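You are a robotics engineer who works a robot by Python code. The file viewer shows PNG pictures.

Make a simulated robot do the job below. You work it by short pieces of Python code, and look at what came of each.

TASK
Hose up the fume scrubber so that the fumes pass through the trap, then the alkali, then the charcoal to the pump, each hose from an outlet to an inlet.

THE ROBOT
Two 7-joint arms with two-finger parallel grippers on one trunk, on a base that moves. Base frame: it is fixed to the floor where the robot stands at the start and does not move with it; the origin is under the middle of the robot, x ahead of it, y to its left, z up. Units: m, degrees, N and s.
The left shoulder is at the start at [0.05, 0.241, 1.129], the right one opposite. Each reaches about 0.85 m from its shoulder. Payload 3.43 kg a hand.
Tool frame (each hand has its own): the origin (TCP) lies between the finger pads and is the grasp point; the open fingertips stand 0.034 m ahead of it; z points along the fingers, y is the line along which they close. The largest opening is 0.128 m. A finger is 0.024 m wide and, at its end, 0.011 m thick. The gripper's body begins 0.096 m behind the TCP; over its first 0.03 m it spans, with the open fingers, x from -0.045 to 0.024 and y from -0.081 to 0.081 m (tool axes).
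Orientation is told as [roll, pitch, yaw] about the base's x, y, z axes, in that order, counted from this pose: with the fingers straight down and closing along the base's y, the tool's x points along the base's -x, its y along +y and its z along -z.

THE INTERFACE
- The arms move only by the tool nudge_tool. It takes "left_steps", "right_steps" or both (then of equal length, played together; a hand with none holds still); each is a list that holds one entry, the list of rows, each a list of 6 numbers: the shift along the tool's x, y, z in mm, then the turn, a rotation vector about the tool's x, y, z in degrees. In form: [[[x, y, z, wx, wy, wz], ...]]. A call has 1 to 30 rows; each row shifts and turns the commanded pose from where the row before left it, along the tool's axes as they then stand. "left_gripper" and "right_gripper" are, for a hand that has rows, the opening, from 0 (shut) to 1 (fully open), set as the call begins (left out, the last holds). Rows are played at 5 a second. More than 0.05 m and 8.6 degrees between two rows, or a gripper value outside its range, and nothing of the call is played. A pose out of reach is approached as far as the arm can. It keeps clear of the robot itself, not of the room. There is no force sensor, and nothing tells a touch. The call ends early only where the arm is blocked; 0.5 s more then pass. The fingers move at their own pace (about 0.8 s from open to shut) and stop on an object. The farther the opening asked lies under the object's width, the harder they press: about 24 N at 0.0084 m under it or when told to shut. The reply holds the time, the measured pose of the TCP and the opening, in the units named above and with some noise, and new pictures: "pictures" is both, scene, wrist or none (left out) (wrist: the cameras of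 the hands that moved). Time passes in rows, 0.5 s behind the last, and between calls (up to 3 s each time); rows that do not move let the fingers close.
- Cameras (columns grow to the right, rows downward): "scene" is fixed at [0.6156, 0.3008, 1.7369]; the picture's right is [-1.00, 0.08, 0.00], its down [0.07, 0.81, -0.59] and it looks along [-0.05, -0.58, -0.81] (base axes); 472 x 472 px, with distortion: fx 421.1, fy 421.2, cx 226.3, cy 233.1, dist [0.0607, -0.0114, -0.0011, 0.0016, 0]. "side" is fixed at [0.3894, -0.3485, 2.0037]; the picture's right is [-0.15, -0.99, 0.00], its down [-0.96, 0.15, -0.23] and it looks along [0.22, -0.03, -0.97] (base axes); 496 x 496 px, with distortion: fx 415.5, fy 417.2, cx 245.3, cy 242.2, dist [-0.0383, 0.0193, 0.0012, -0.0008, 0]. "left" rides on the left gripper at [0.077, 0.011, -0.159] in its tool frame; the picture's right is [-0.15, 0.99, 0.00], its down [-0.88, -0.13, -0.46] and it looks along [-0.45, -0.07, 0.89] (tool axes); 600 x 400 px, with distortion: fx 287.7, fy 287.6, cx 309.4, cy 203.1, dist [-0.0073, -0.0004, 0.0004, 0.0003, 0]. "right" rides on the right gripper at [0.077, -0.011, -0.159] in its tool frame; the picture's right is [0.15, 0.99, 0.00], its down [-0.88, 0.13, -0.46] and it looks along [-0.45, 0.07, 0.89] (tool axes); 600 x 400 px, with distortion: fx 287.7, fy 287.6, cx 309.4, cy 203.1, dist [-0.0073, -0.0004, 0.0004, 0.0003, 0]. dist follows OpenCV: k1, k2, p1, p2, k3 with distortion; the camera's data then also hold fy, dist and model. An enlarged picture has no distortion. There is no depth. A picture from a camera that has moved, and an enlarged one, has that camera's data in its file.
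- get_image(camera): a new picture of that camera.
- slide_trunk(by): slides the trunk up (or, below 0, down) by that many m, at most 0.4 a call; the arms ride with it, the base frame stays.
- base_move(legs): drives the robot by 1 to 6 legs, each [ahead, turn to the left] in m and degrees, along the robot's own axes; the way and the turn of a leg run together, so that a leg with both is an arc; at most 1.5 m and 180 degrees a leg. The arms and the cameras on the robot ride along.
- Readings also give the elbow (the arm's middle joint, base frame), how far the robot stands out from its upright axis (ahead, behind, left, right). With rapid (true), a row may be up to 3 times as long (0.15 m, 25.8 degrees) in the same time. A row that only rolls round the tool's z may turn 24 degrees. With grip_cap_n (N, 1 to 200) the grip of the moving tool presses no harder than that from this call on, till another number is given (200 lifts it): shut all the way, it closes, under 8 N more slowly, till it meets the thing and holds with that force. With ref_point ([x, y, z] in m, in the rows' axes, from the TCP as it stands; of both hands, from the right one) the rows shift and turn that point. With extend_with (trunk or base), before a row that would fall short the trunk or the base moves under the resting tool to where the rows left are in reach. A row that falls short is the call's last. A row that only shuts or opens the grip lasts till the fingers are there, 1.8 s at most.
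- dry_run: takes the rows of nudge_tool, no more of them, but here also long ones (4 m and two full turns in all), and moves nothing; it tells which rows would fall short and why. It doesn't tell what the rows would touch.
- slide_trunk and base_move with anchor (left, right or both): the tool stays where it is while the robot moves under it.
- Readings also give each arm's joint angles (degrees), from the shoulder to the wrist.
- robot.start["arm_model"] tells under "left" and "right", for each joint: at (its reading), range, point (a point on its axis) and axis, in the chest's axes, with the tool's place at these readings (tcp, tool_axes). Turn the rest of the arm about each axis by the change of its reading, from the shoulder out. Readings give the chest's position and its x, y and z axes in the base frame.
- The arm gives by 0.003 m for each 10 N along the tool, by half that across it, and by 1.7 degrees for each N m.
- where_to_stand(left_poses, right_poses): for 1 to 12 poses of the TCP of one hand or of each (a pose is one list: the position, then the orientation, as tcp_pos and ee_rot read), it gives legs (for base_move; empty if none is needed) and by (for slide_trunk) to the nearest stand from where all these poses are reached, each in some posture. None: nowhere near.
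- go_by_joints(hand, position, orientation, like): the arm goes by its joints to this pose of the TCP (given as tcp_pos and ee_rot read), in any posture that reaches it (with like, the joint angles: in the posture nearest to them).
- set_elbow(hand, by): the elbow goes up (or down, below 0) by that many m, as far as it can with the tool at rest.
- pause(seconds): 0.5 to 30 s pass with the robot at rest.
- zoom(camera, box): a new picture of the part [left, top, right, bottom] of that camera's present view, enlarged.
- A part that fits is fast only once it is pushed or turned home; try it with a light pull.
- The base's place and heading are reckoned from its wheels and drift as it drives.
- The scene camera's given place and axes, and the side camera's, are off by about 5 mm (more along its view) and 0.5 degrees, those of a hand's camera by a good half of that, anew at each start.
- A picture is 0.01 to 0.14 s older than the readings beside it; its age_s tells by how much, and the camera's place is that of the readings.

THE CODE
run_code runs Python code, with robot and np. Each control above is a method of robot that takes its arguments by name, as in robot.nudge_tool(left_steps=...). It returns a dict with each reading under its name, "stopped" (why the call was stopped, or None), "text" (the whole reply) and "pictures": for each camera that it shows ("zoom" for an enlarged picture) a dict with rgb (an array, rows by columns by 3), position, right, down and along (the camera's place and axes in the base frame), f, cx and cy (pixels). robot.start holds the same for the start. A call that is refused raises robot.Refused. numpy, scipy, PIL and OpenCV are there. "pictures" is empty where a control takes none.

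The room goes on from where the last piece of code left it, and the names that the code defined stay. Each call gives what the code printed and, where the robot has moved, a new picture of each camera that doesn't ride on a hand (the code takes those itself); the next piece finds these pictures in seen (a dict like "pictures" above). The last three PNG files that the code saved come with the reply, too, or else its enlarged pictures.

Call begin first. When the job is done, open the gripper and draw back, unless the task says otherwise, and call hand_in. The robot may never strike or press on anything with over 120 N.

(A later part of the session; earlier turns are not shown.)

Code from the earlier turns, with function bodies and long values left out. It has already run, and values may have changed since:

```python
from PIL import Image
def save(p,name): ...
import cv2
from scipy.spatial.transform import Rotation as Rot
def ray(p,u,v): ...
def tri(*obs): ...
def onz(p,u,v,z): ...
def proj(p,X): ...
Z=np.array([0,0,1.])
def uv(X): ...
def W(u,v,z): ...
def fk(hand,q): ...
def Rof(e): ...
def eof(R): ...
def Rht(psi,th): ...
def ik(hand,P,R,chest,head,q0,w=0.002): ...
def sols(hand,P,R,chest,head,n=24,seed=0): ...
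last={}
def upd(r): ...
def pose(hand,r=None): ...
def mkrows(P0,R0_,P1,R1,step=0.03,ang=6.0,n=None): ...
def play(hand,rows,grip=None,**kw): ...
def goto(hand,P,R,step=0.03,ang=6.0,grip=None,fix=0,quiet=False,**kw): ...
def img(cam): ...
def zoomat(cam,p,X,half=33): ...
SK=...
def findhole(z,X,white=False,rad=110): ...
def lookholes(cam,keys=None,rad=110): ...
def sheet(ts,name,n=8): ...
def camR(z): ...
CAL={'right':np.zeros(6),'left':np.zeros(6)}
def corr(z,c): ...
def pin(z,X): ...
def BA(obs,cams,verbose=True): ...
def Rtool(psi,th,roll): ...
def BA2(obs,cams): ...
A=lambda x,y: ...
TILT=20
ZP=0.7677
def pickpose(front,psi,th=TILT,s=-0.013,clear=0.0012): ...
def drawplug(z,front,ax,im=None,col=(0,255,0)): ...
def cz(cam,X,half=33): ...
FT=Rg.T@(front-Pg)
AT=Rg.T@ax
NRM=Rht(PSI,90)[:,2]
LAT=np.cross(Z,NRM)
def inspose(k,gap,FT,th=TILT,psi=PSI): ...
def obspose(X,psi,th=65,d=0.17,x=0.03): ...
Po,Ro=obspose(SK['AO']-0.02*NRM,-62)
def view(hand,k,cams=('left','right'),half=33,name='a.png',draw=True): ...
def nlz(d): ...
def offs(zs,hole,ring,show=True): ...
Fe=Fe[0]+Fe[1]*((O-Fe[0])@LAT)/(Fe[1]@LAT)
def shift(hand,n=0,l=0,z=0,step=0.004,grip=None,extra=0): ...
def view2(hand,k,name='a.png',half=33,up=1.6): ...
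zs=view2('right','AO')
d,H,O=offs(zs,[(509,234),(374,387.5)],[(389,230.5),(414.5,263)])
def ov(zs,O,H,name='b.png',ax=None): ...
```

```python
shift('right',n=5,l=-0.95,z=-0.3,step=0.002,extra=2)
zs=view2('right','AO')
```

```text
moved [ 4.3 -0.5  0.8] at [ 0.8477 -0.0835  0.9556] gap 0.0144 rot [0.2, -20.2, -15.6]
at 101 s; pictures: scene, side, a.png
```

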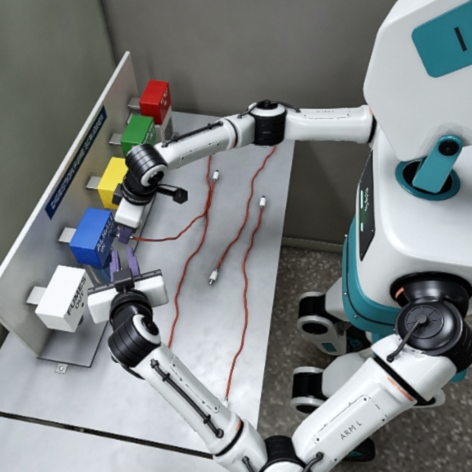

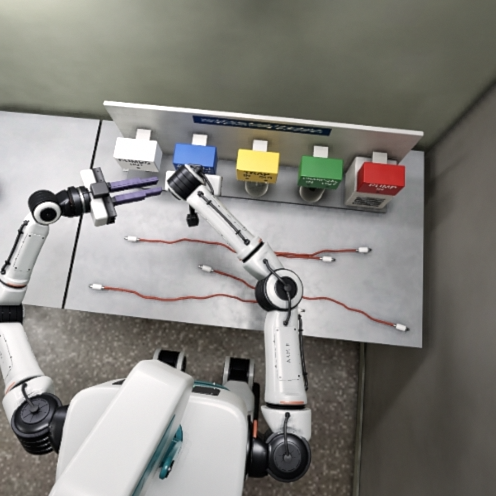

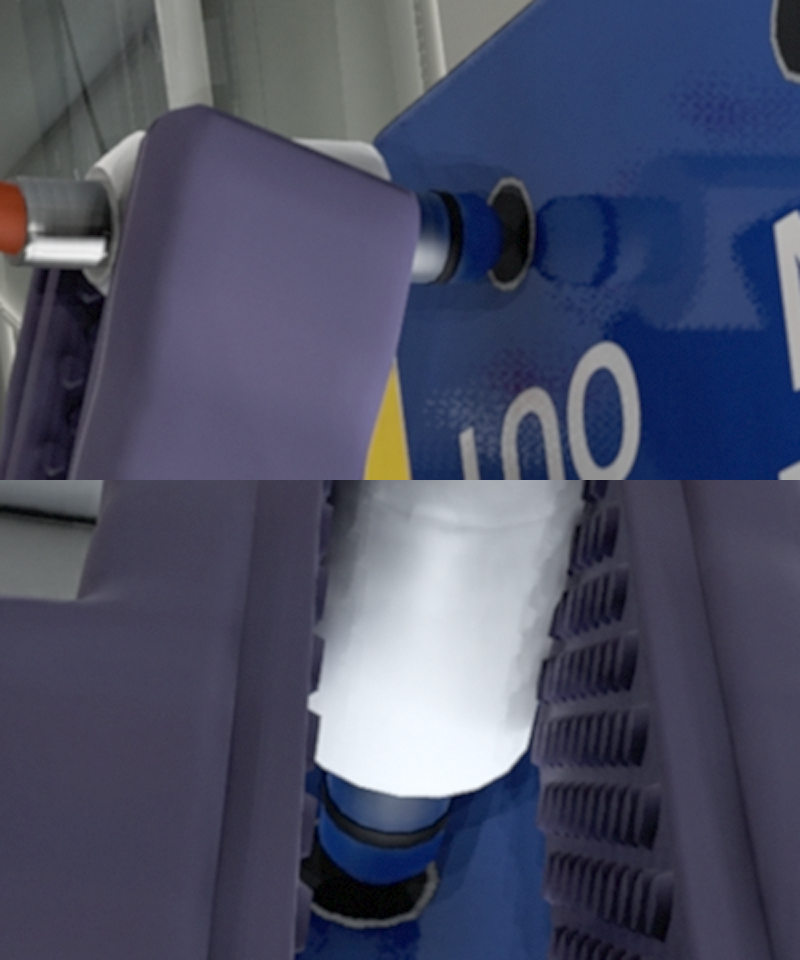

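```python
d,H,O=offs(zs,[(509,234),(367,391)],[(440,238),(386,323.5)])
shift('right',n=10,l=d[1],z=d[2],step=0.002,extra=2)
zs=view2('right','AO')
```

```text
hole [ 0.889  -0.0858  0.9262] [1.3, 1.3] ring [ 0.8814 -0.0854  0.9268] [1.4, 1.4] hole-ring (n,lat,z) mm [ 7.55 -0.28 -0.67]
moved [10.1 -0.9 -1. ] at [ 0.8578 -0.0846  0.9546] gap 0.0144 rot [0.2, -20.0, -15.5]
at 103 s; pictures: scene, side, a.png
```

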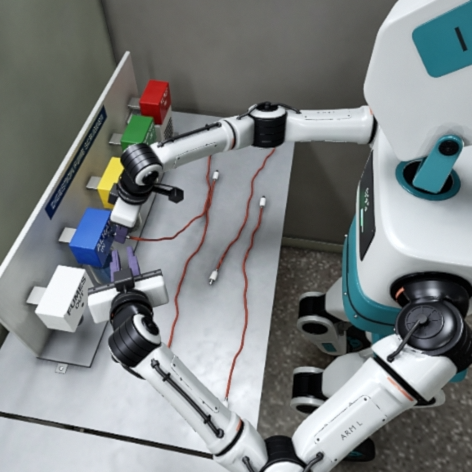

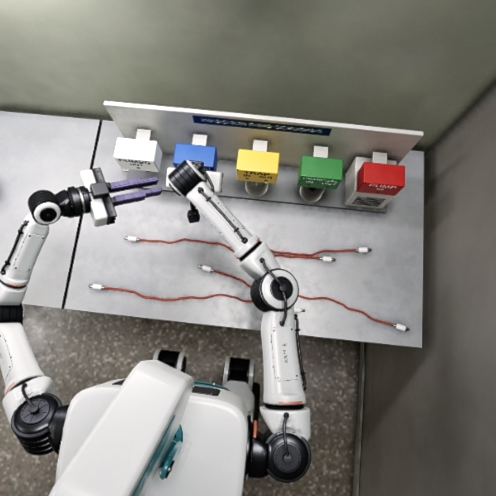

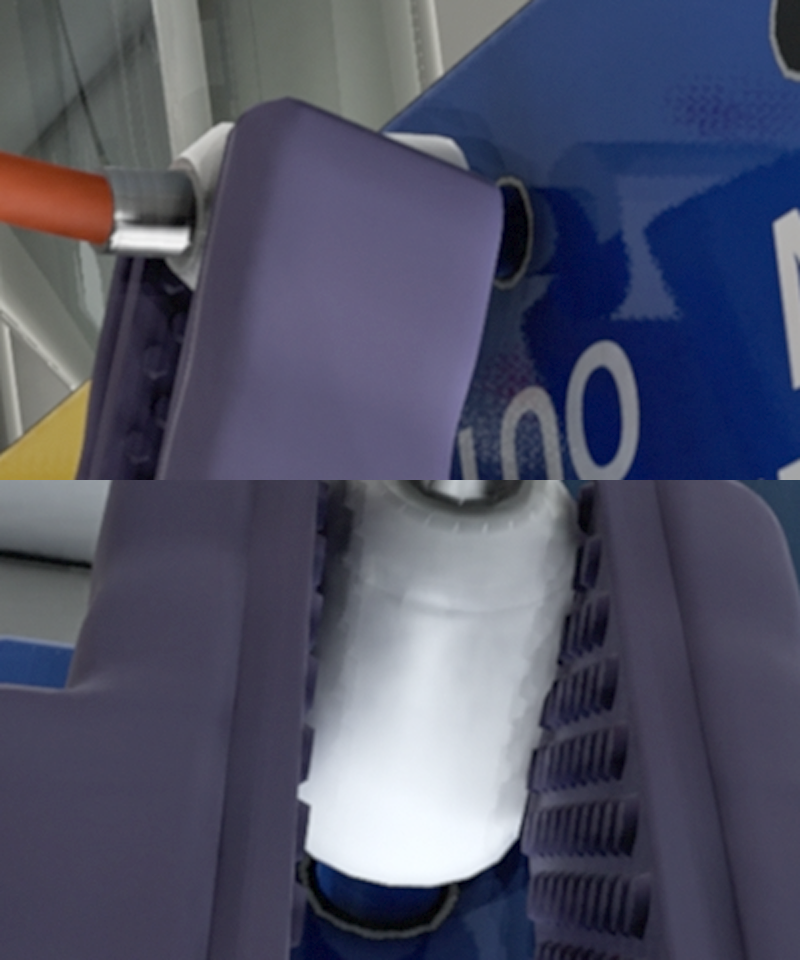

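```python
shift('right',n=7.5,step=0.0015,extra=3)
zs=view2('right','AO')
```

```text
moved [ 3.6 -0.5 -0.8] at [ 0.8614 -0.0851  0.9538] gap 0.0144 rot [0.0, -19.3, -15.6]
at 105 s; pictures: scene, side, a.png
```

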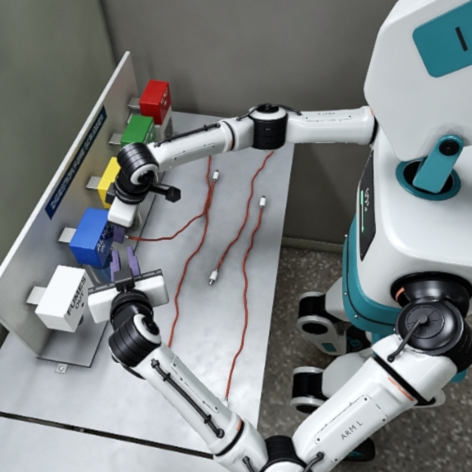

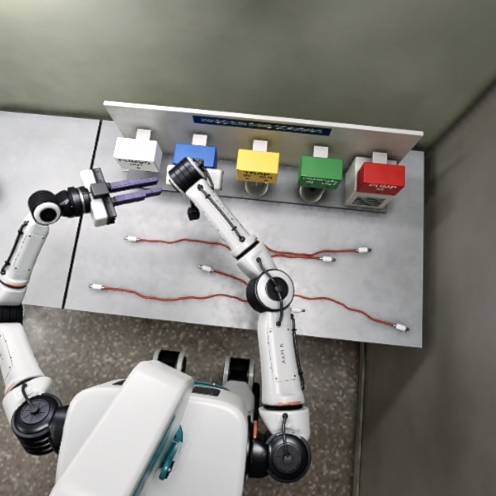

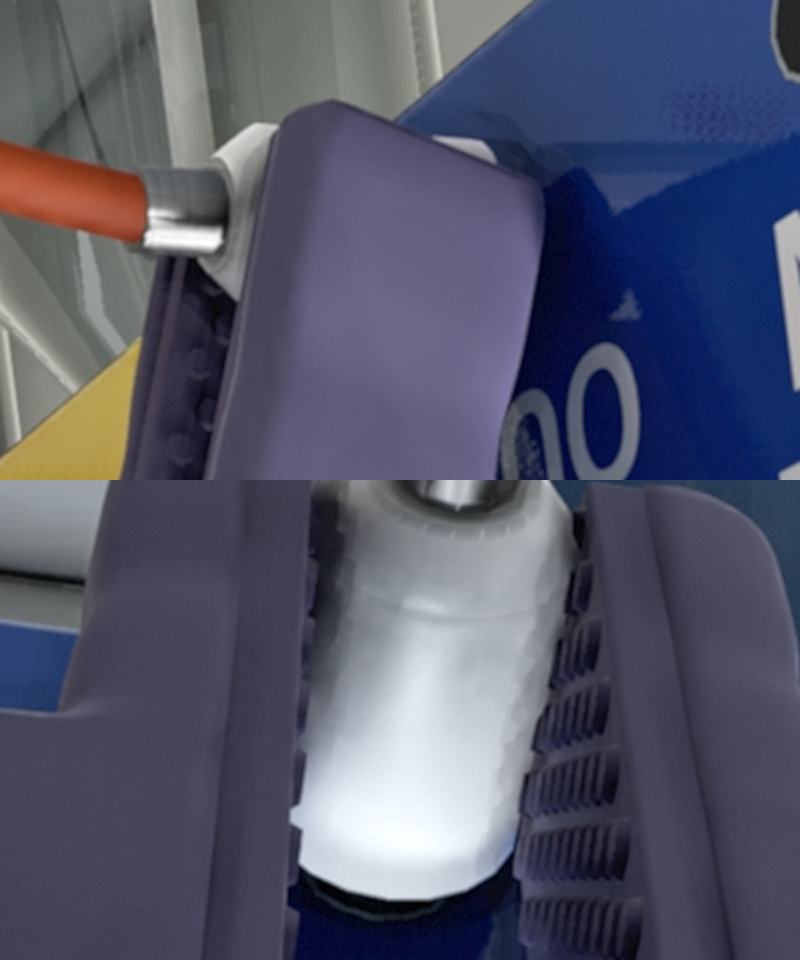

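```python
shift('right',n=3,step=0.0015,extra=2)
zs=view2('right','AO')
```

```text
moved [3.6 0.3 0. ] at [ 0.8649 -0.0848  0.9538] gap 0.0145 rot [0.0, -19.2, -15.6]
at 106 s; pictures: scene, side, a.png
```

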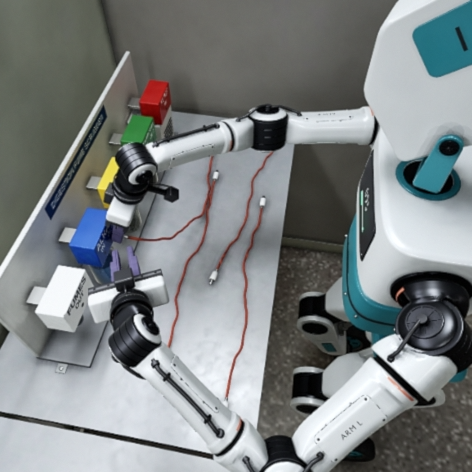

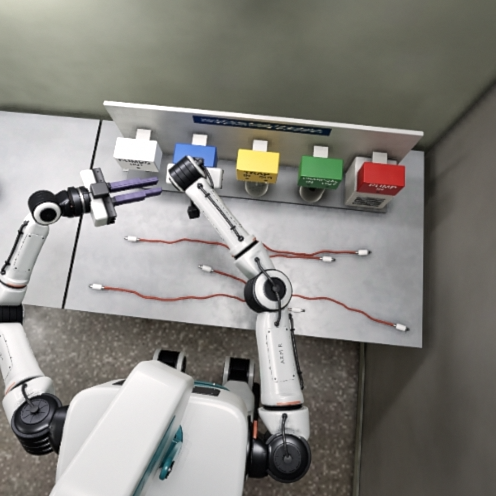

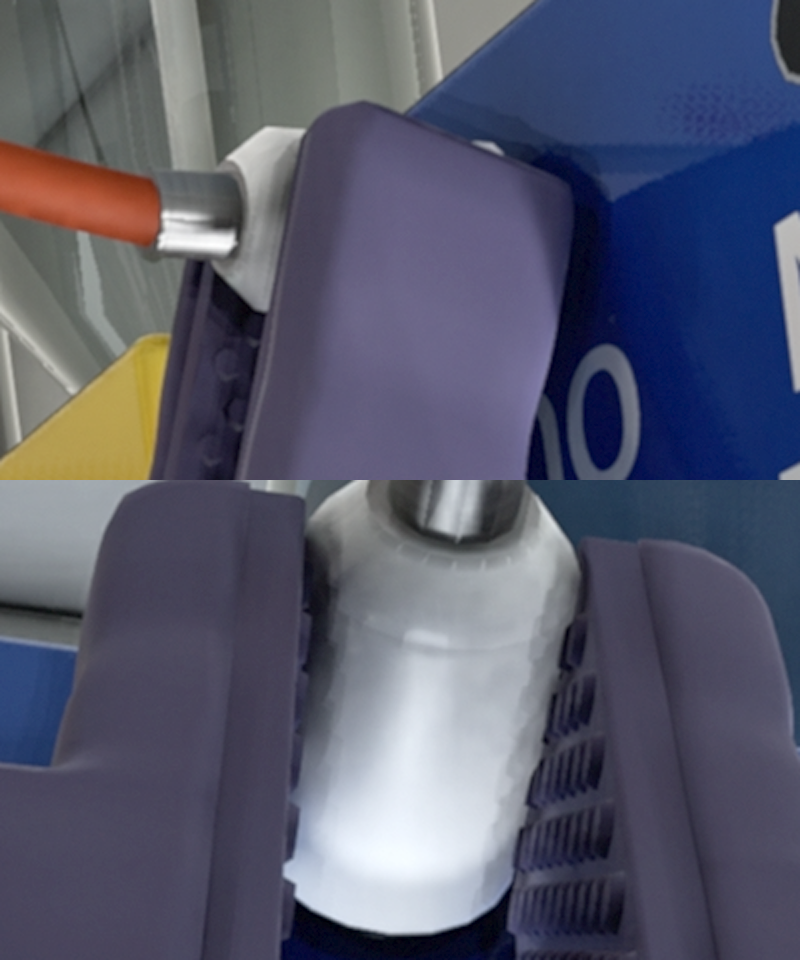

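```python
def ferr(z):
    im=z['rgb'].astype(int);m=(im[...,0]>1.6*im[...,1])&(im[...,0]>1.6*im[...,2])&(im[...,0]>60)
    return m
def strip(cam,k,w=300,h=130):
    z=cz(cam,SK[k]-0.015*NRM,33);u,v=pin(z,SK[k]-0.018*NRM)[0]
    t=cv2.getRectSubPix(z['rgb'],(w,h),(float(u),float(v)))
    return cv2.resize((255*(t/255.)**0.7).astype(np.uint8),None,fx=2,fy=2,interpolation=cv2.INTER_CUBIC)
T=[strip('left','AO')]
for n in(-3.5,-1.5,-1.5):
    shift('right',n=n,step=0.0015,extra=2);T.append(strip('left','AO'))
Image.fromarray(np.vstack(T)).save('a.png')
```

```text
moved [-0.4  0.5  0.1] at [ 0.8646 -0.0843  0.9539] gap 0.0145 rot [0.1, -20.1, -15.7]
moved [-0.5 -0.  -0.2] at [ 0.8641 -0.0843  0.9537] gap 0.0145 rot [0.0, -20.5, -15.5]
moved [ 0.2 -0.2  0.4] at [ 0.8642 -0.0845  0.9541] gap 0.0144 rot [0.0, -20.5, -15.6]
at 109 s; pictures: scene, side, a.png
```

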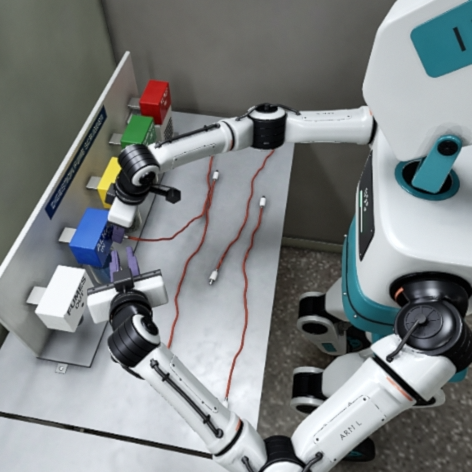

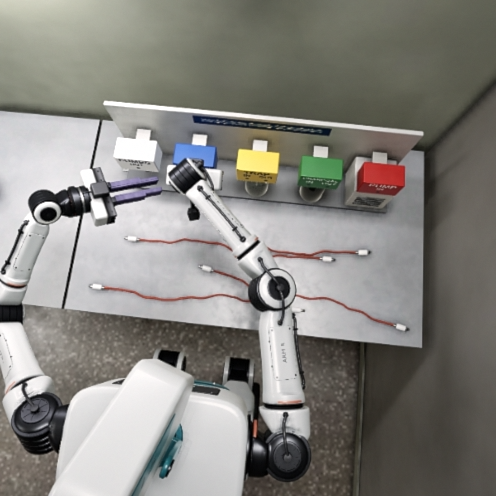

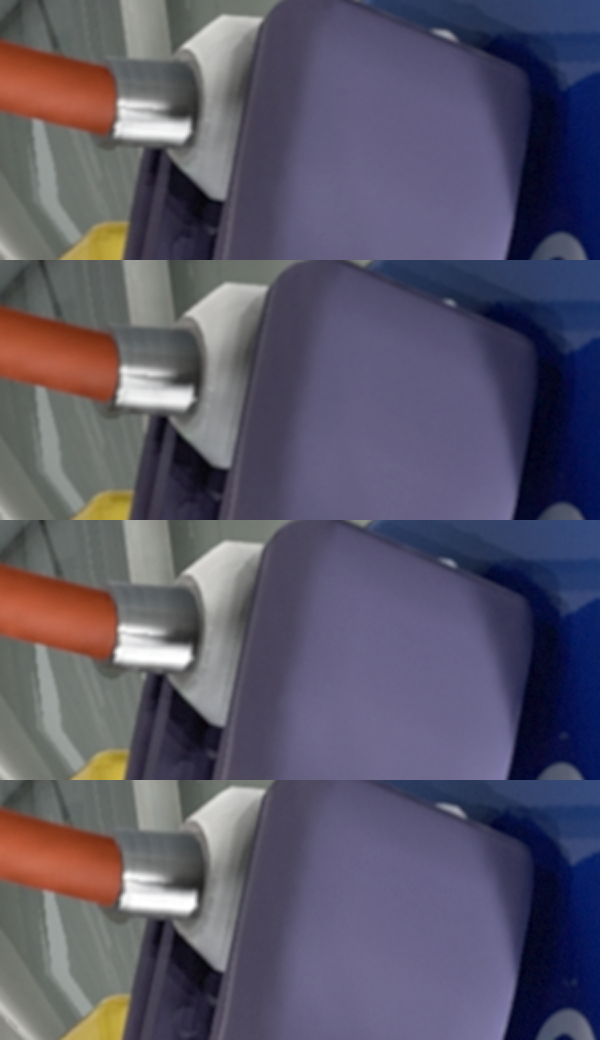

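```python
shift('right',n=2.5,step=0.0015,extra=1)
play('right',[[0]*6]*2,grip=0.2);print(last['right_finger_gap'],uv(pose('right')[0]))
Pseat,Rseat=pose('right')
shift('right',n=-12,z=20,step=0.006,extra=1)
zs=view2('right','AO')
```

```text
moved [-0.3  0.   0.2] at [ 0.8639 -0.0845  0.9543] gap 0.0144 rot [0.1, -20.3, -15.6]
0.0254 [ 0.8639 -0.0842  0.9543]
moved [-11.9   0.5  20.6] at [ 0.852  -0.0835  0.9749] gap 0.0254 rot [0.0, -20.2, -15.8]
at 112 s; pictures: scene, side, a.png
```

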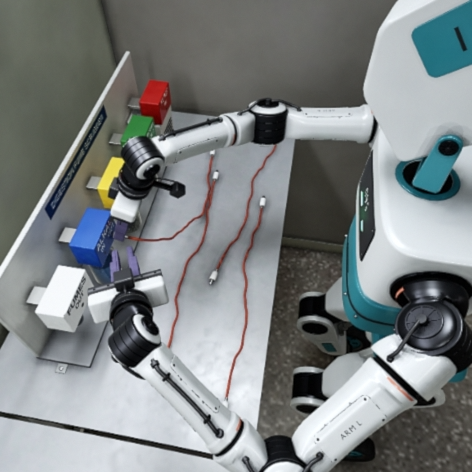

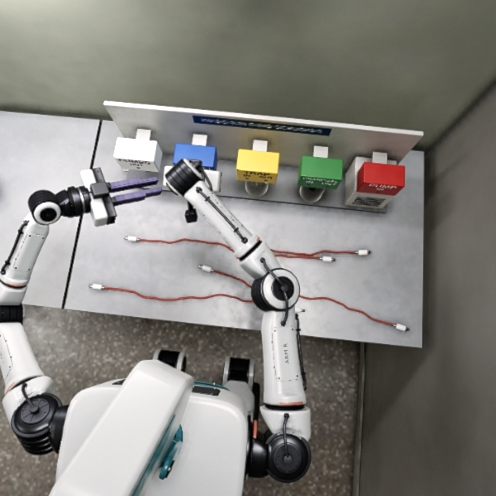

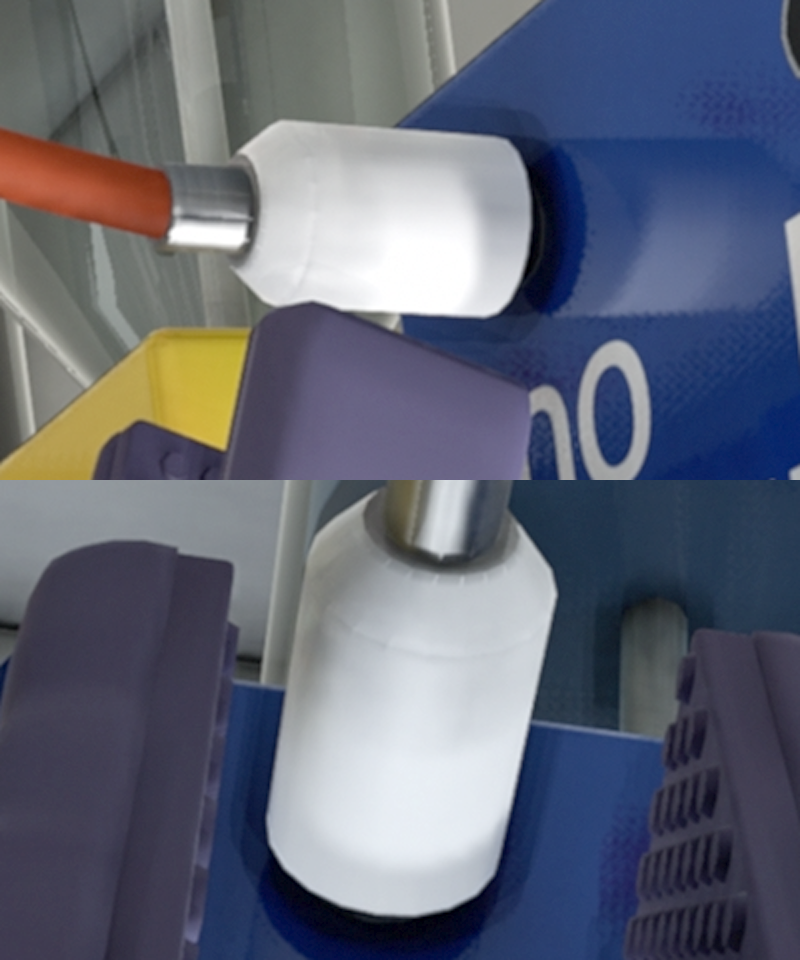

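```python
goto('right',Pseat-0.028*NRM+0.012*Z,Rseat,step=0.008)
goto('right',Pseat-0.028*NRM-0.007*Z,Rseat,step=0.005)
def strip(cam,k,w=380,h=130):
    z=cz(cam,SK[k]-0.01*NRM,33);u,v=pin(z,SK[k]-0.012*NRM)[0]
    t=cv2.getRectSubPix(z['rgb'],(w,h),(float(u),float(v)))
    return cv2.resize((255*(t/255.)**0.7).astype(np.uint8),None,fx=2,fy=2,interpolation=cv2.INTER_CUBIC)
T=[strip('left','AO')]
play('right',[[0]*6]*2,grip=0.0);print(last['right_finger_gap'])
T.append(strip('left','AO'))
Image.fromarray(np.vstack(T)).save('a.png')
zs=view2('right','AO','b.png')
```

```text
right uvz [ 0.8365 -0.0849  0.9659] err mm [ 0.6 -1.  -0.4] deg [-0.  -0.1 -0.1] gap 0.0254 q [ 88.  -2. -72.  54.  61. -91.  53.] elb [ 0.57 -0.31  1.12]
right uvz [ 0.8368 -0.0818  0.9446] err mm [ 0.9  2.1 -2.7] deg [0. 0. 0.] gap 0.0254 q [ 86.  -2. -73.  54.  60. -90.  54.] elb [ 0.57 -0.31  1.11]
0.0062
at 115 s; pictures: scene, side, a.png, b.png
```

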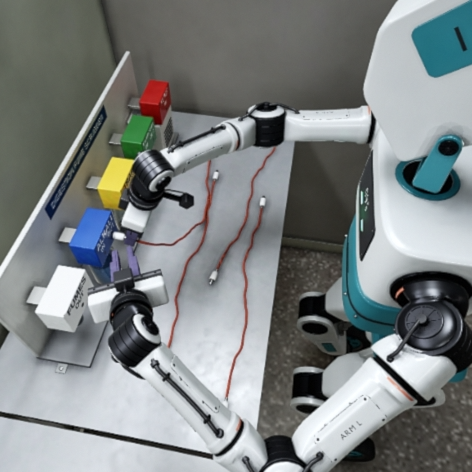

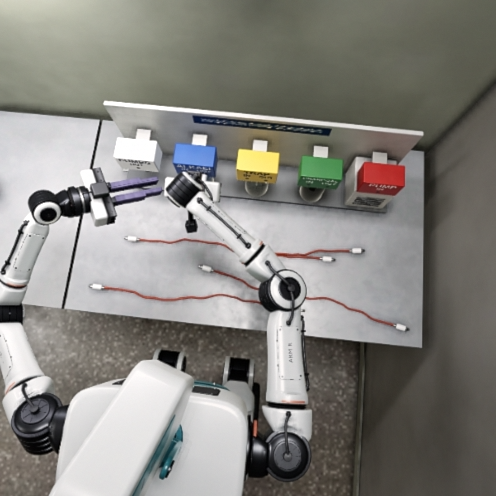

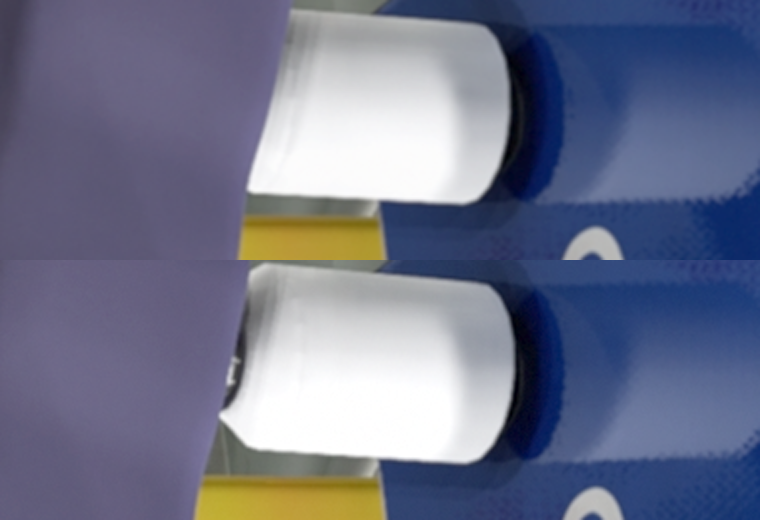

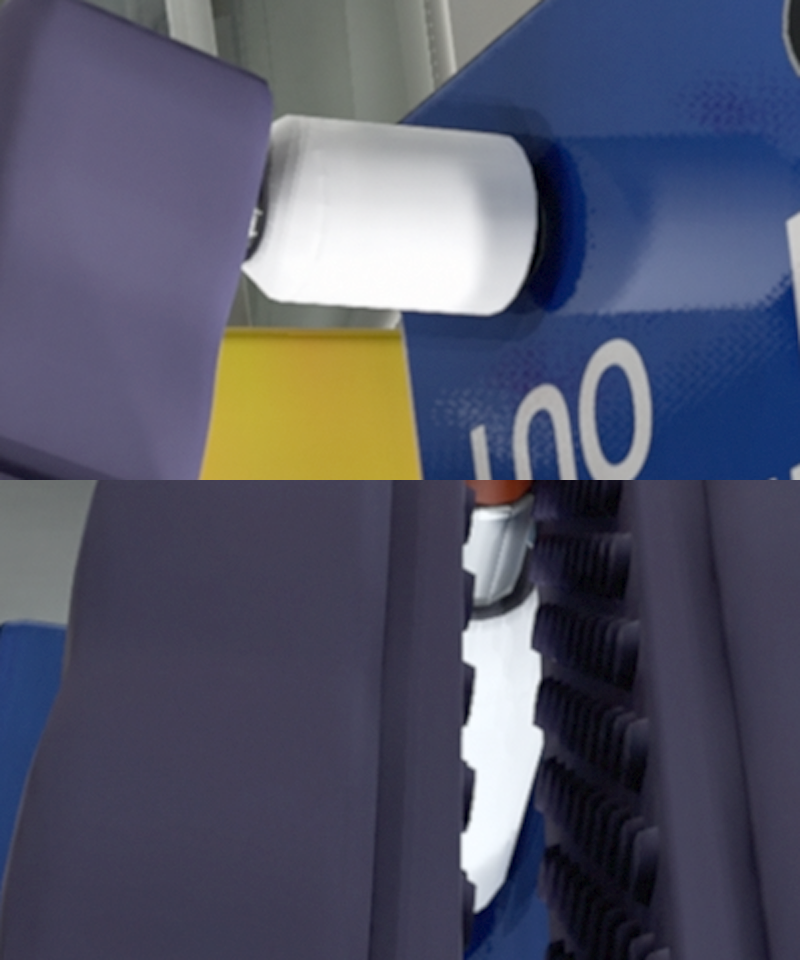

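```python
shift('right',l=-2,z=0.5,extra=1);T=[strip('left','AO')]
for n in(4,2.5,2.5):
    shift('right',n=n,step=0.0015,extra=2);T.append(strip('left','AO'))
Image.fromarray(np.vstack(T)).save('a.png')
```

```text
moved [-1.1 -1.7  1.5] at [ 0.8355 -0.084   0.9462] gap 0.0061 rot [0.0, -19.9, -15.8]
moved [ 0.9 -0.7  1.9] at [ 0.8364 -0.0847  0.9481] gap 0.006 rot [0.1, -19.2, -15.6]
moved [ 2.7  0.4 -1. ] at [ 0.8391 -0.0843  0.9471] gap 0.006 rot [0.0, -19.3, -15.6]
moved [1.9 0.  1.2] at [ 0.841  -0.0843  0.9483] gap 0.0061 rot [0.1, -19.0, -15.6]
at 118 s; pictures: scene, side, a.png
```

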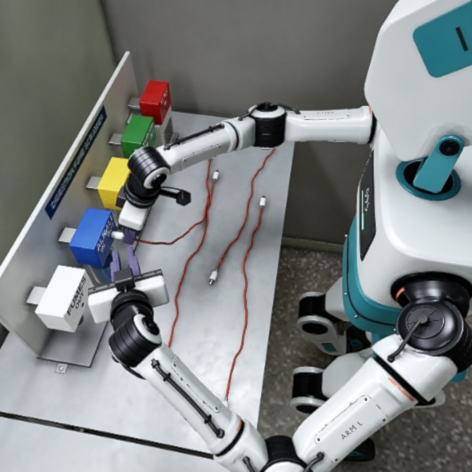

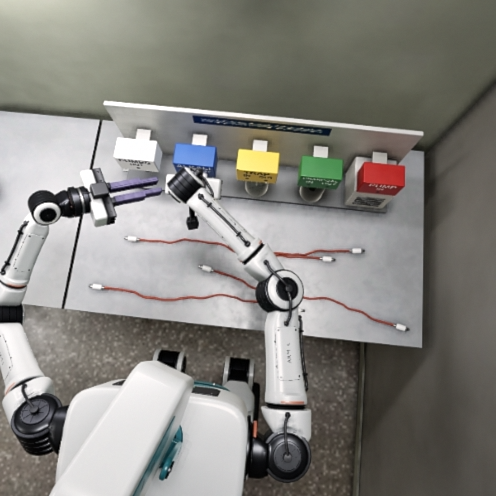

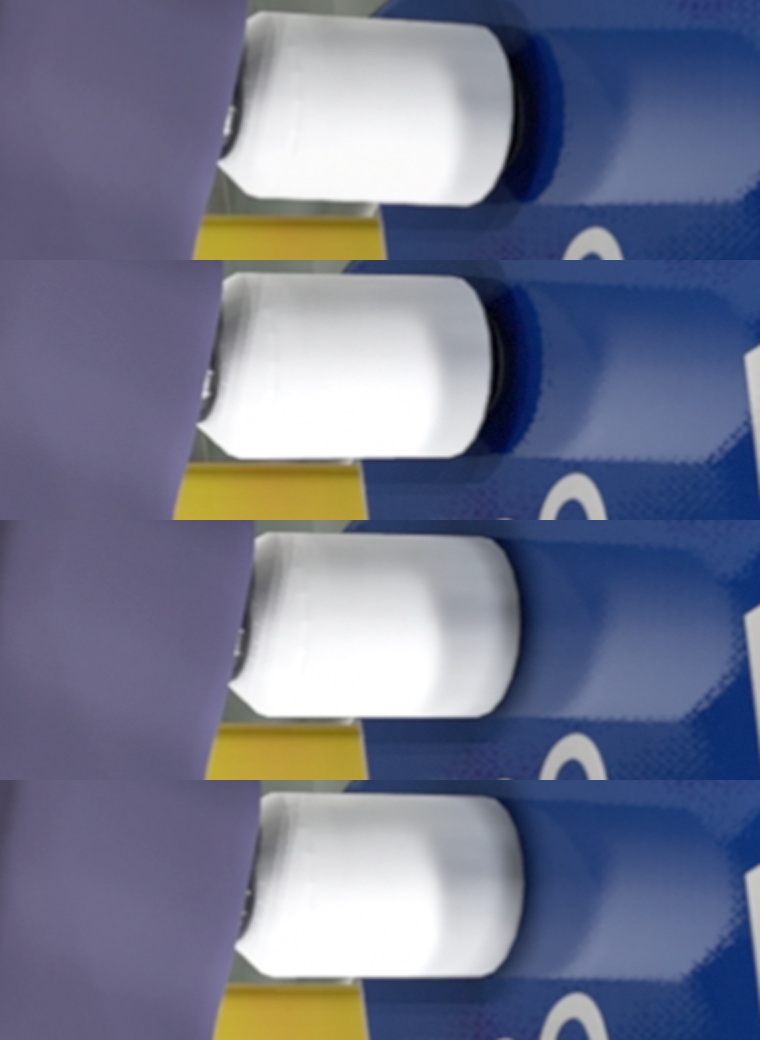

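```python
T=[]
shift('right',n=-7,step=0.0015,extra=2);T.append(strip('left','AO'))
shift('right',n=2.5,step=0.0015,extra=1)
play('right',[[0]*6]*2,grip=0.2);print(last['right_finger_gap'],uv(pose('right')[0]))
shift('right',n=-5,z=35,step=0.008,extra=1);T.append(strip('left','AO'))
Image.fromarray(np.vstack(T)).save('a.png')
goto('left',W(0.72,0.20,1.03),Rht(-20,45))
goto('right',W(0.76,-0.25,1.02),Rht(0,30))
goto('right',W(0.74,-0.50,0.92),Rht(-60,20))
p=img('right');save(p,'b.png')
```

```text
moved [-1.9  0.3  0. ] at [ 0.839  -0.084   0.9483] gap 0.006 rot [0.2, -20.1, -15.7]
moved [ 0.  -0.1  0.1] at [ 0.8391 -0.0841  0.9484] gap 0.006 rot [0.1, -19.9, -15.6]
0.0258 [ 0.8412 -0.0856  0.9471]
moved [-6.5 -0.1 37. ] at [ 0.8347 -0.0856  0.9841] gap 0.0258 rot [0.1, -19.9, -15.6]
left uvz [0.7218 0.1995 1.0289] err mm [ 1.8 -0.5 -1.1] deg [ 0.  -0.1  0.2] gap 0.0181 q [ 50.  71. -30. 122.  73. -72.  23.] elb [0.35 0.43 1.07]
right uvz [ 0.7607 -0.2484  1.0179] err mm [ 0.7  1.6 -2.1] deg [ 0.1 -0.  -0.2] gap 0.0258 q [ 84.  35. -65. 104.  62. -99.  61.] elb [ 0.52 -0.5   1.11]
right uvz [ 0.7401 -0.5002  0.9229] err mm [ 0.1 -0.2  2.9] deg [-0.1 -0.   0.2] gap 0.0258 q [  73.   54.  -64.   92.   60. -103.   90.] elb [ 0.45 -0.58  1.08]
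at 130 s; pictures: scene, side, a.png, b.png
```

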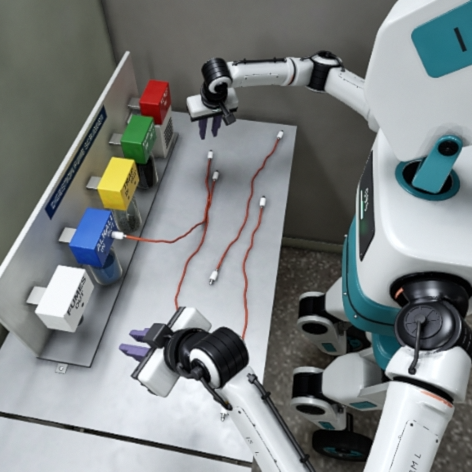

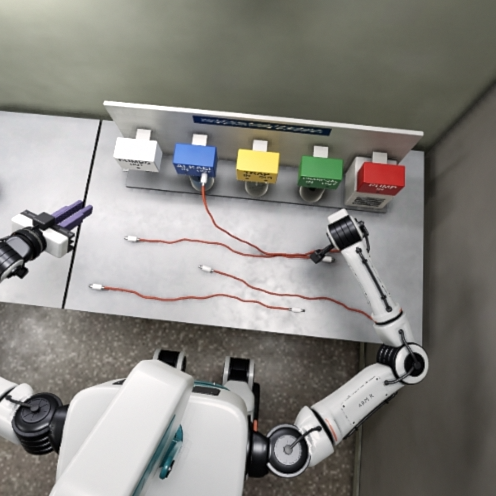

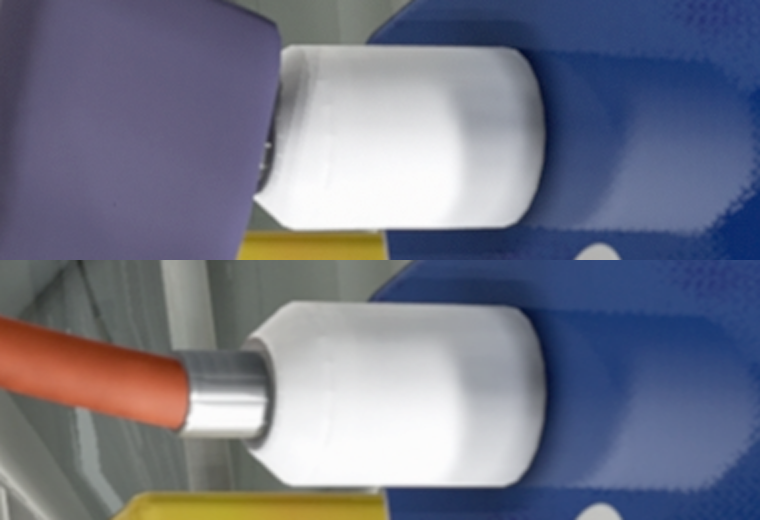

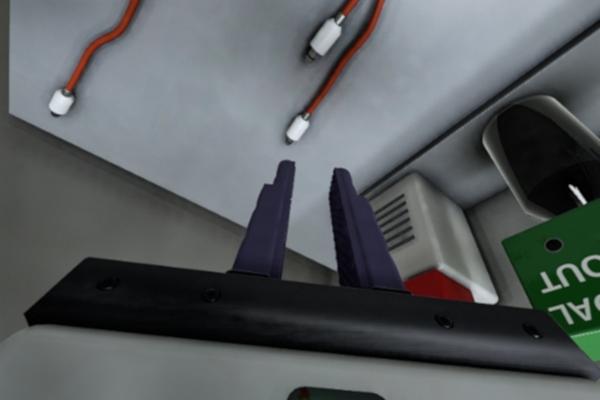

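```python
pc=corr(p,CAL['right']);a=onz(pc,290,138,ZP);b=onz(pc,306,116,ZP);print(uv(a),uv(b))
def psiof(ax): a=uv(ax);return np.degrees(np.arctan2(a[1],a[0]))
psi=psiof(a-b);print(psi)
ax=(a-b)/np.linalg.norm(a-b);front=a-0.006*ax
Pp,Rp=pickpose(front,psi)
goto('right',Pp+0.04*Z,Rp,grip=0.28);upd(robot.pause(seconds=0.5))
def big(z,X,w=300,h=300,k=2.5,g=0.8):
    u,v=pin(z,X)[0];Hh,Ww=z['rgb'].shape[:2]
    l=int(np.clip(u-w/2,0,Ww-w));t=int(np.clip(v-h/2,0,Hh-h))
    z=dict(z);z['rgb']=cv2.resize((255*(z['rgb'][t:t+h,l:l+w]/255.)**g).astype(np.uint8),None,fx=k,fy=k,interpolation=cv2.INTER_CUBIC)
    z['cx']=(z['cx']-l+.5)*k-.5;z['cy']=(z['cy']-t+.5)*k-.5;z['f']=z['f']*k;return z
zp=big(cz('right',front-0.01*ax,40),front-0.01*ax,300,360,2);save(zp,'a.png')
```

```text
[ 0.7532 -0.5701  0.7677] [ 0.7502 -0.5361  0.7677]
-84.92369550033614
right uvz [ 0.7502 -0.5407  0.8351] err mm [-0.3 -1.1 -1.9] deg [ 0.3  0.1 -0.1] gap 0.0357 q [ 67.  49. -66.  75.  55. -98. 106.] elb [ 0.46 -0.56  1.05]
at 132 s; pictures: scene, side, a.png
```

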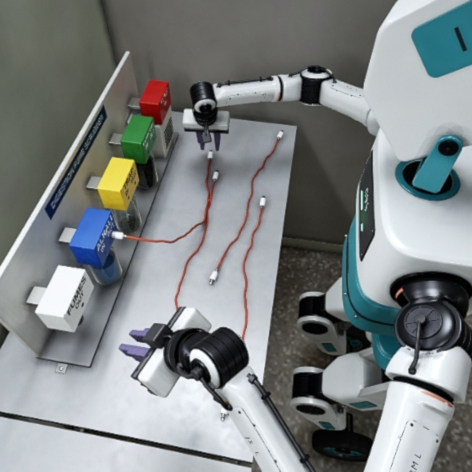

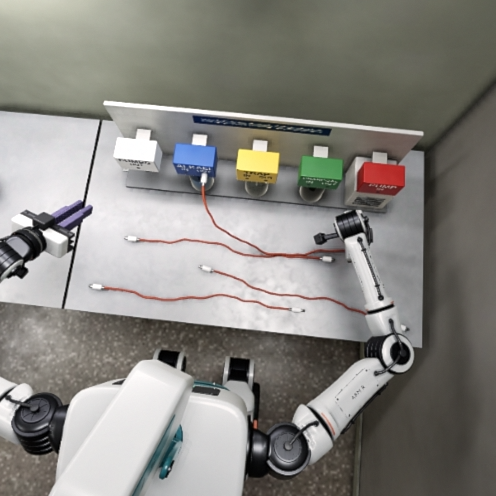

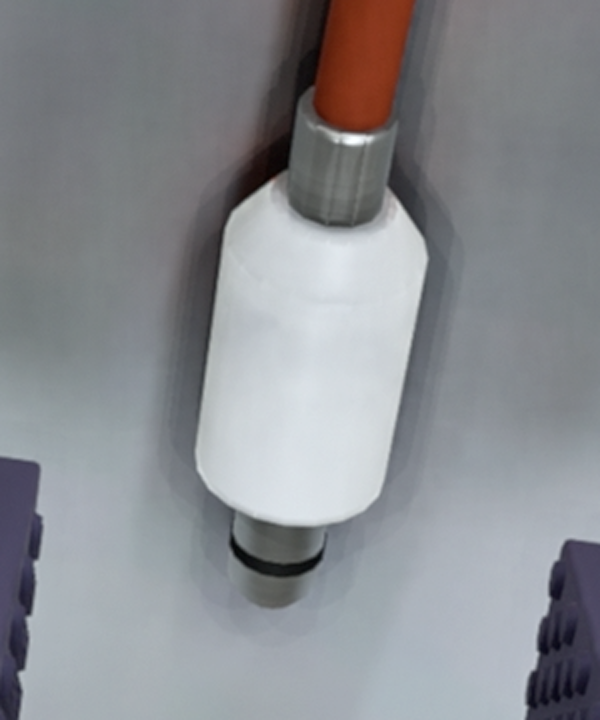

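```python
def plugfrom(z,ring,fer):
    o=onz(z,*ring,ZP);f=onz(z,*fer,ZP);ax=(o-f)/np.linalg.norm(o-f)
    front=(o-0.0079*ax+f+0.0349*ax)/2
    print('len',np.linalg.norm(o-f)*1000,'front',uv(front),'psi',psiof(ax));return front,ax
def pick(hand,front,ax,s=-0.014,th=TILT):
    global FT,AT
    Pp,Rp=pickpose(front,psiof(ax),th=th,s=s)
    goto(hand,Pp+0.007*Z,Rp,step=0.012);upd(robot.pause(seconds=0.5))
    goto(hand,Pp,Rp,step=0.003);upd(robot.pause(seconds=0.5))
    e=pose(hand)[0]-Pp
    if e[2]>0.0008 or np.linalg.norm(e[:2])>0.0015: goto(hand,Pp,Rp,step=0.003)
    play(hand,[[0]*6],grip=0);play(hand,[[0]*6]*2);print('gap',last[hand+'_finger_gap'],uv(pose(hand)[0]-Pp)*1000)
    Pg,Rg=pose(hand);FT=Rg.T@(front-Pg);FT[1]=0;AT=Rg.T@ax;print(FT,AT)
    z1=cz(hand,front-0.01*ax,33);Image.fromarray(drawplug(z1,Pg+Rg@FT,ax)).save('a.png')
front,ax=plugfrom(zp,(278,541),(348.5,107))
pick('right',front,ax)
```

```text
len 43.00738745341241 front [ 0.7535 -0.5652  0.7677] psi -83.47283180527113
right uvz [ 0.7518 -0.5396  0.8036] err mm [ 1.2  0.1 -0.4] deg [-0.2 -0.1 -0.1] gap 0.0357 q [ 64.  48. -67.  74.  53. -94. 106.] elb [ 0.46 -0.56  1.04]
right uvz [ 0.749  -0.5389  0.7963] err mm [-1.5  0.8 -0.7] deg [-0.2 -0.2 -0.2] gap 0.0357 q [ 63.  48. -67.  74.  53. -93. 106.] elb [ 0.46 -0.55  1.04]
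right uvz [ 0.7518 -0.5413  0.7968] err mm [ 1.3 -1.5 -0.2] deg [ 0.1  0.3 -0.2] gap 0.0357 q [ 63.  48. -67.  73.  53. -93. 106.] elb [ 0.46 -0.56  1.03]
gap 0.0146 [ 1.2657 -1.5427 -0.2538]
[-0.0127  0.      0.0354] [-0.9409  0.004   0.3387]
at 137 s; pictures: scene, side, a.png
```

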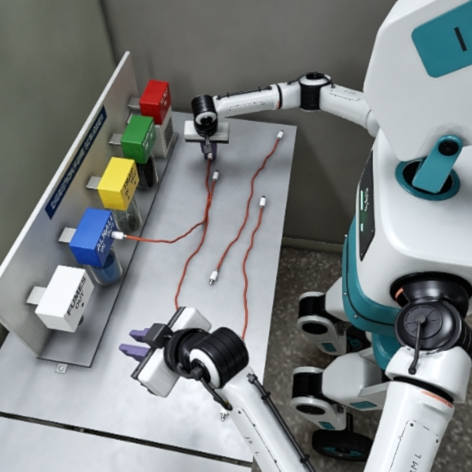

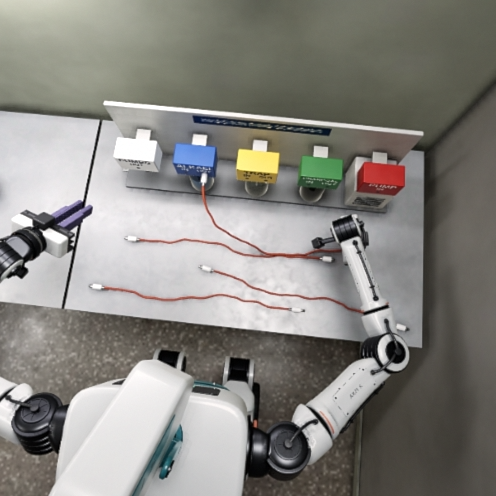

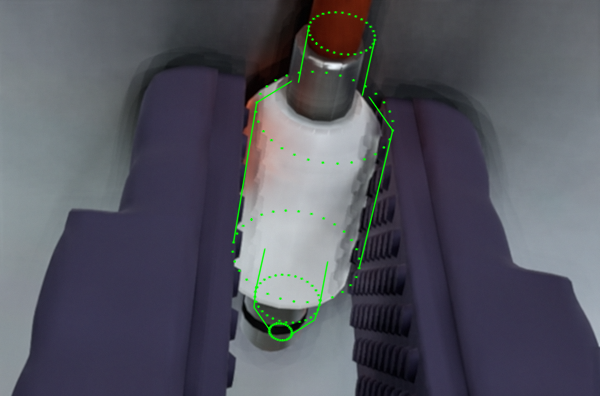

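```python
CMD={h:pose(h) for h in('left','right')}
CMD['right']=(CMD['right'][0]-W(0.0006,-0.0007,0),CMD['right'][1])
def play(hand,rows,grip=None,**kw):
    r=None
    for i in range(0,len(rows),30):
        a={hand+'_steps':[rows[i:i+30]]}
        if grip is not None:a[hand+'_gripper']=float(grip)
        r=upd(robot.nudge_tool(**a,**kw))
        P,R=CMD[hand]
        for w in rows[i:i+30]:
            P=P+R@np.array(w[:3])/1000;R=R@Rot.from_rotvec(np.radians(w[3:])).as_matrix()
        CMD[hand]=(P,R)
        if r['stopped']: print('STOPPED',r['stopped']);CMD[hand]=pose(hand);break
    return r
def blend(hand,g=0.3):
    P,R=CMD[hand];Pm,Rm=pose(hand)
    if np.linalg.norm(Pm-P)>0.006: print('resync',(Pm-P)*1000);g=1
    CMD[hand]=(P+g*(Pm-P),R@Rot.from_rotvec(g*Rot.from_matrix(R.T@Rm).as_rotvec()).as_matrix())
def goto(hand,P,R,step=0.03,ang=6.0,grip=None,quiet=False,**kw):
    r=play(hand,mkrows(*CMD[hand],P,R,step,ang),grip,**kw);blend(hand)
    P0,R0_=pose(hand)
    if not quiet: print(hand,'uvz',uv(P0),'err mm',(uv(P0-P)*1000).round(1),'deg',np.degrees(Rot.from_matrix(R0_@R.T).as_rotvec()).round(1),'gap',last[hand+'_finger_gap'],'q',np.round(last[hand+'_joint angles']),'elb',uv(np.array(last[hand+'_elbow'])).round(2))
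    if r['stopped']: raise RuntimeError(r['stopped'])
    return r
def shift(hand,n=0,l=0,z=0,step=0.004,grip=None,extra=0):
    P0,_=pose(hand);P,R=CMD[hand];D=(n*NRM+l*LAT+z*Z)/1000
    r=play(hand,mkrows(P,R,P+D,R,step)+[[0]*6]*extra,grip)
    print('moved',(nlz(pose(hand)[0]-P0)*1000).round(1),'lag',(nlz(CMD[hand][0]-pose(hand)[0])*1000).round(1),'at',uv(pose(hand)[0]),'gap',last[hand+'_finger_gap'],'rot',last[hand+'_ee_rot'])
    if r['stopped']: raise RuntimeError(r['stopped'])
    return r
Pg,Rg=CMD['right']
goto('right',Pg+W(0,0.01,0.06),Rg,step=0.015)
goto('right',W(0.77,-0.45,0.92),Rht(-45,20),step=0.02,ang=5)
P,R=inspose('CI',0.012,FT)
goto('right',P-0.04*NRM,R,step=0.02,ang=5)
goto('right',P,R,step=0.01)
Po,Ro=obspose(SK['CI']-0.02*NRM,-62)
goto('left',W(0.76,-0.05,1.04),Ro);goto('left',Po,Ro);upd(robot.pause(seconds=1))
zs=view2('right','CI')
```

```text
right uvz [ 0.75   -0.5291  0.8586] err mm [-1.2  1.4  1.9] deg [0. 0. 0.] gap 0.0 q [  69.   49.  -66.   78.   56. -101.  106.] elb [ 0.46 -0.56  1.06]
right uvz [ 0.7709 -0.4515  0.922 ] err mm [ 0.9 -1.5  2. ] deg [0.1 0.1 0.1] gap 0.0 q [ 75.  49. -66.  90.  60. -99.  79.] elb [ 0.47 -0.56  1.08]
right uvz [ 0.7935 -0.3723  0.9548] err mm [-1.6 -0.1 -1.3] deg [-0.3 -0.  -0. ] gap 0.0 q [ 80.  46. -66.  90.  69. -92.  40.] elb [ 0.48 -0.55  1.09]
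right uvz [ 0.836  -0.372   0.9559] err mm [ 0.9  0.6 -0.2] deg [-0.4  0.1 -0.2] gap 0.0 q [ 81.  39. -66.  78.  67. -90.  34.] elb [ 0.5  -0.52  1.1 ]
left uvz [ 0.7583 -0.0507  1.0392] err mm [-1.7 -0.7 -0.8] deg [ 0.   0.3 -0.2] gap 0.0181 q [ 55.  38. -40. 106.  82. -57. -13.] elb [0.47 0.33 1.  ]
left uvz [ 0.8012 -0.2515  1.0266] err mm [ 2.1 -3.4  0.4] deg [ 0.1  0.3 -0.1] gap 0.0181 q [ 65.   7. -53.  81.  61. -51.  -4.] elb [0.54 0.16 1.01]
at 151 s; pictures: scene, side, a.png
```

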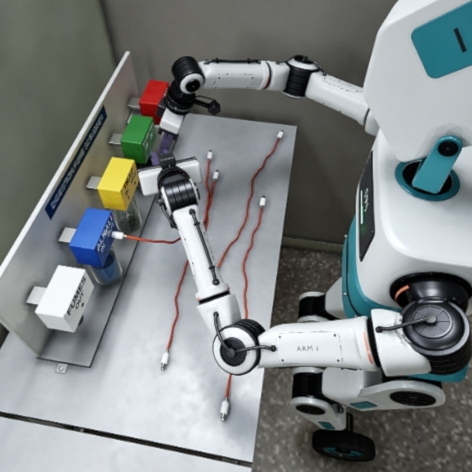

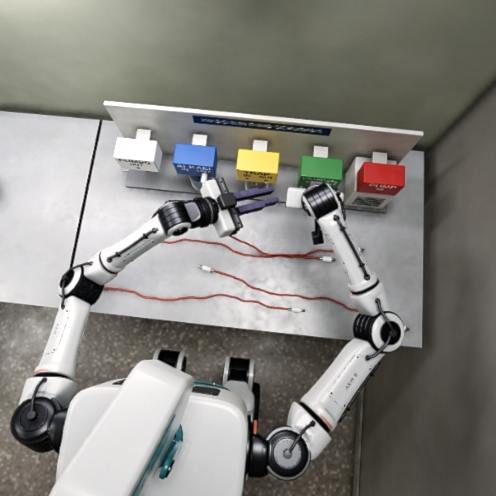

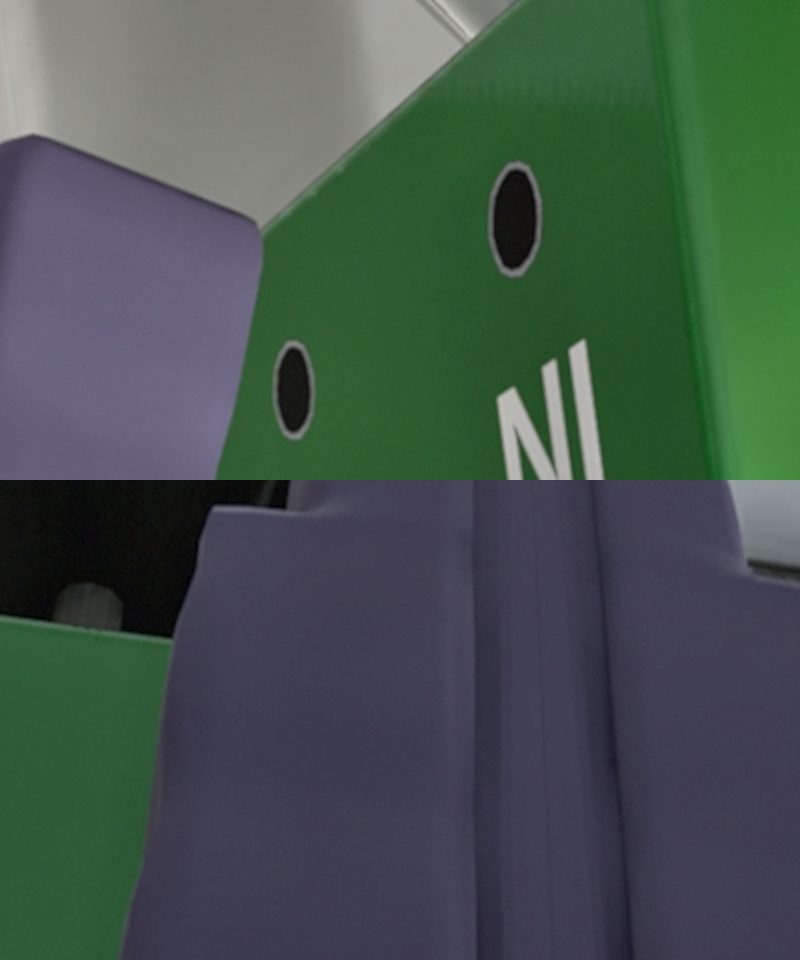

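```python
goto('left',W(0.74,-0.05,1.04),Ro)
goto('right',W(0.78,-0.42,0.96),Rht(-20,20),grip=0.28)
goto('right',W(0.75,-0.54,0.86),Rht(-83,20));upd(robot.pause(seconds=0.5))
p=img('right');save(p,'b.png')
zp=big(cz('right',front-0.01*ax,40),front-0.01*ax,300,360,2);Image.fromarray(drawplug(zp,front,ax)).save('a.png')
z=robot.zoom(camera='scene',box=[160,130,260,260])['pictures']['zoom'];save(z,'c.png')
```

```text
left uvz [ 0.7385 -0.0511  1.0375] err mm [-1.5 -1.1 -2.5] deg [-0.1 -0.2 -0.2] gap 0.0181 q [ 53.  41. -40. 111.  80. -56. -10.] elb [0.46 0.34 1.  ]
right uvz [ 0.779  -0.4213  0.9602] err mm [-1.  -1.3  0.2] deg [-0.  -0.2  0.2] gap 0.0362 q [ 80.  50. -66.  92.  66. -96.  57.] elb [ 0.47 -0.56  1.1 ]
right uvz [ 0.75   -0.5397  0.8602] err mm [0.  0.3 0.2] deg [0.3 0.1 0.1] gap 0.0362 q [  69.   50.  -66.   78.   56. -100.  104.] elb [ 0.46 -0.56  1.06]
at 157 s; pictures: scene, side, b.png, a.png, c.png
```

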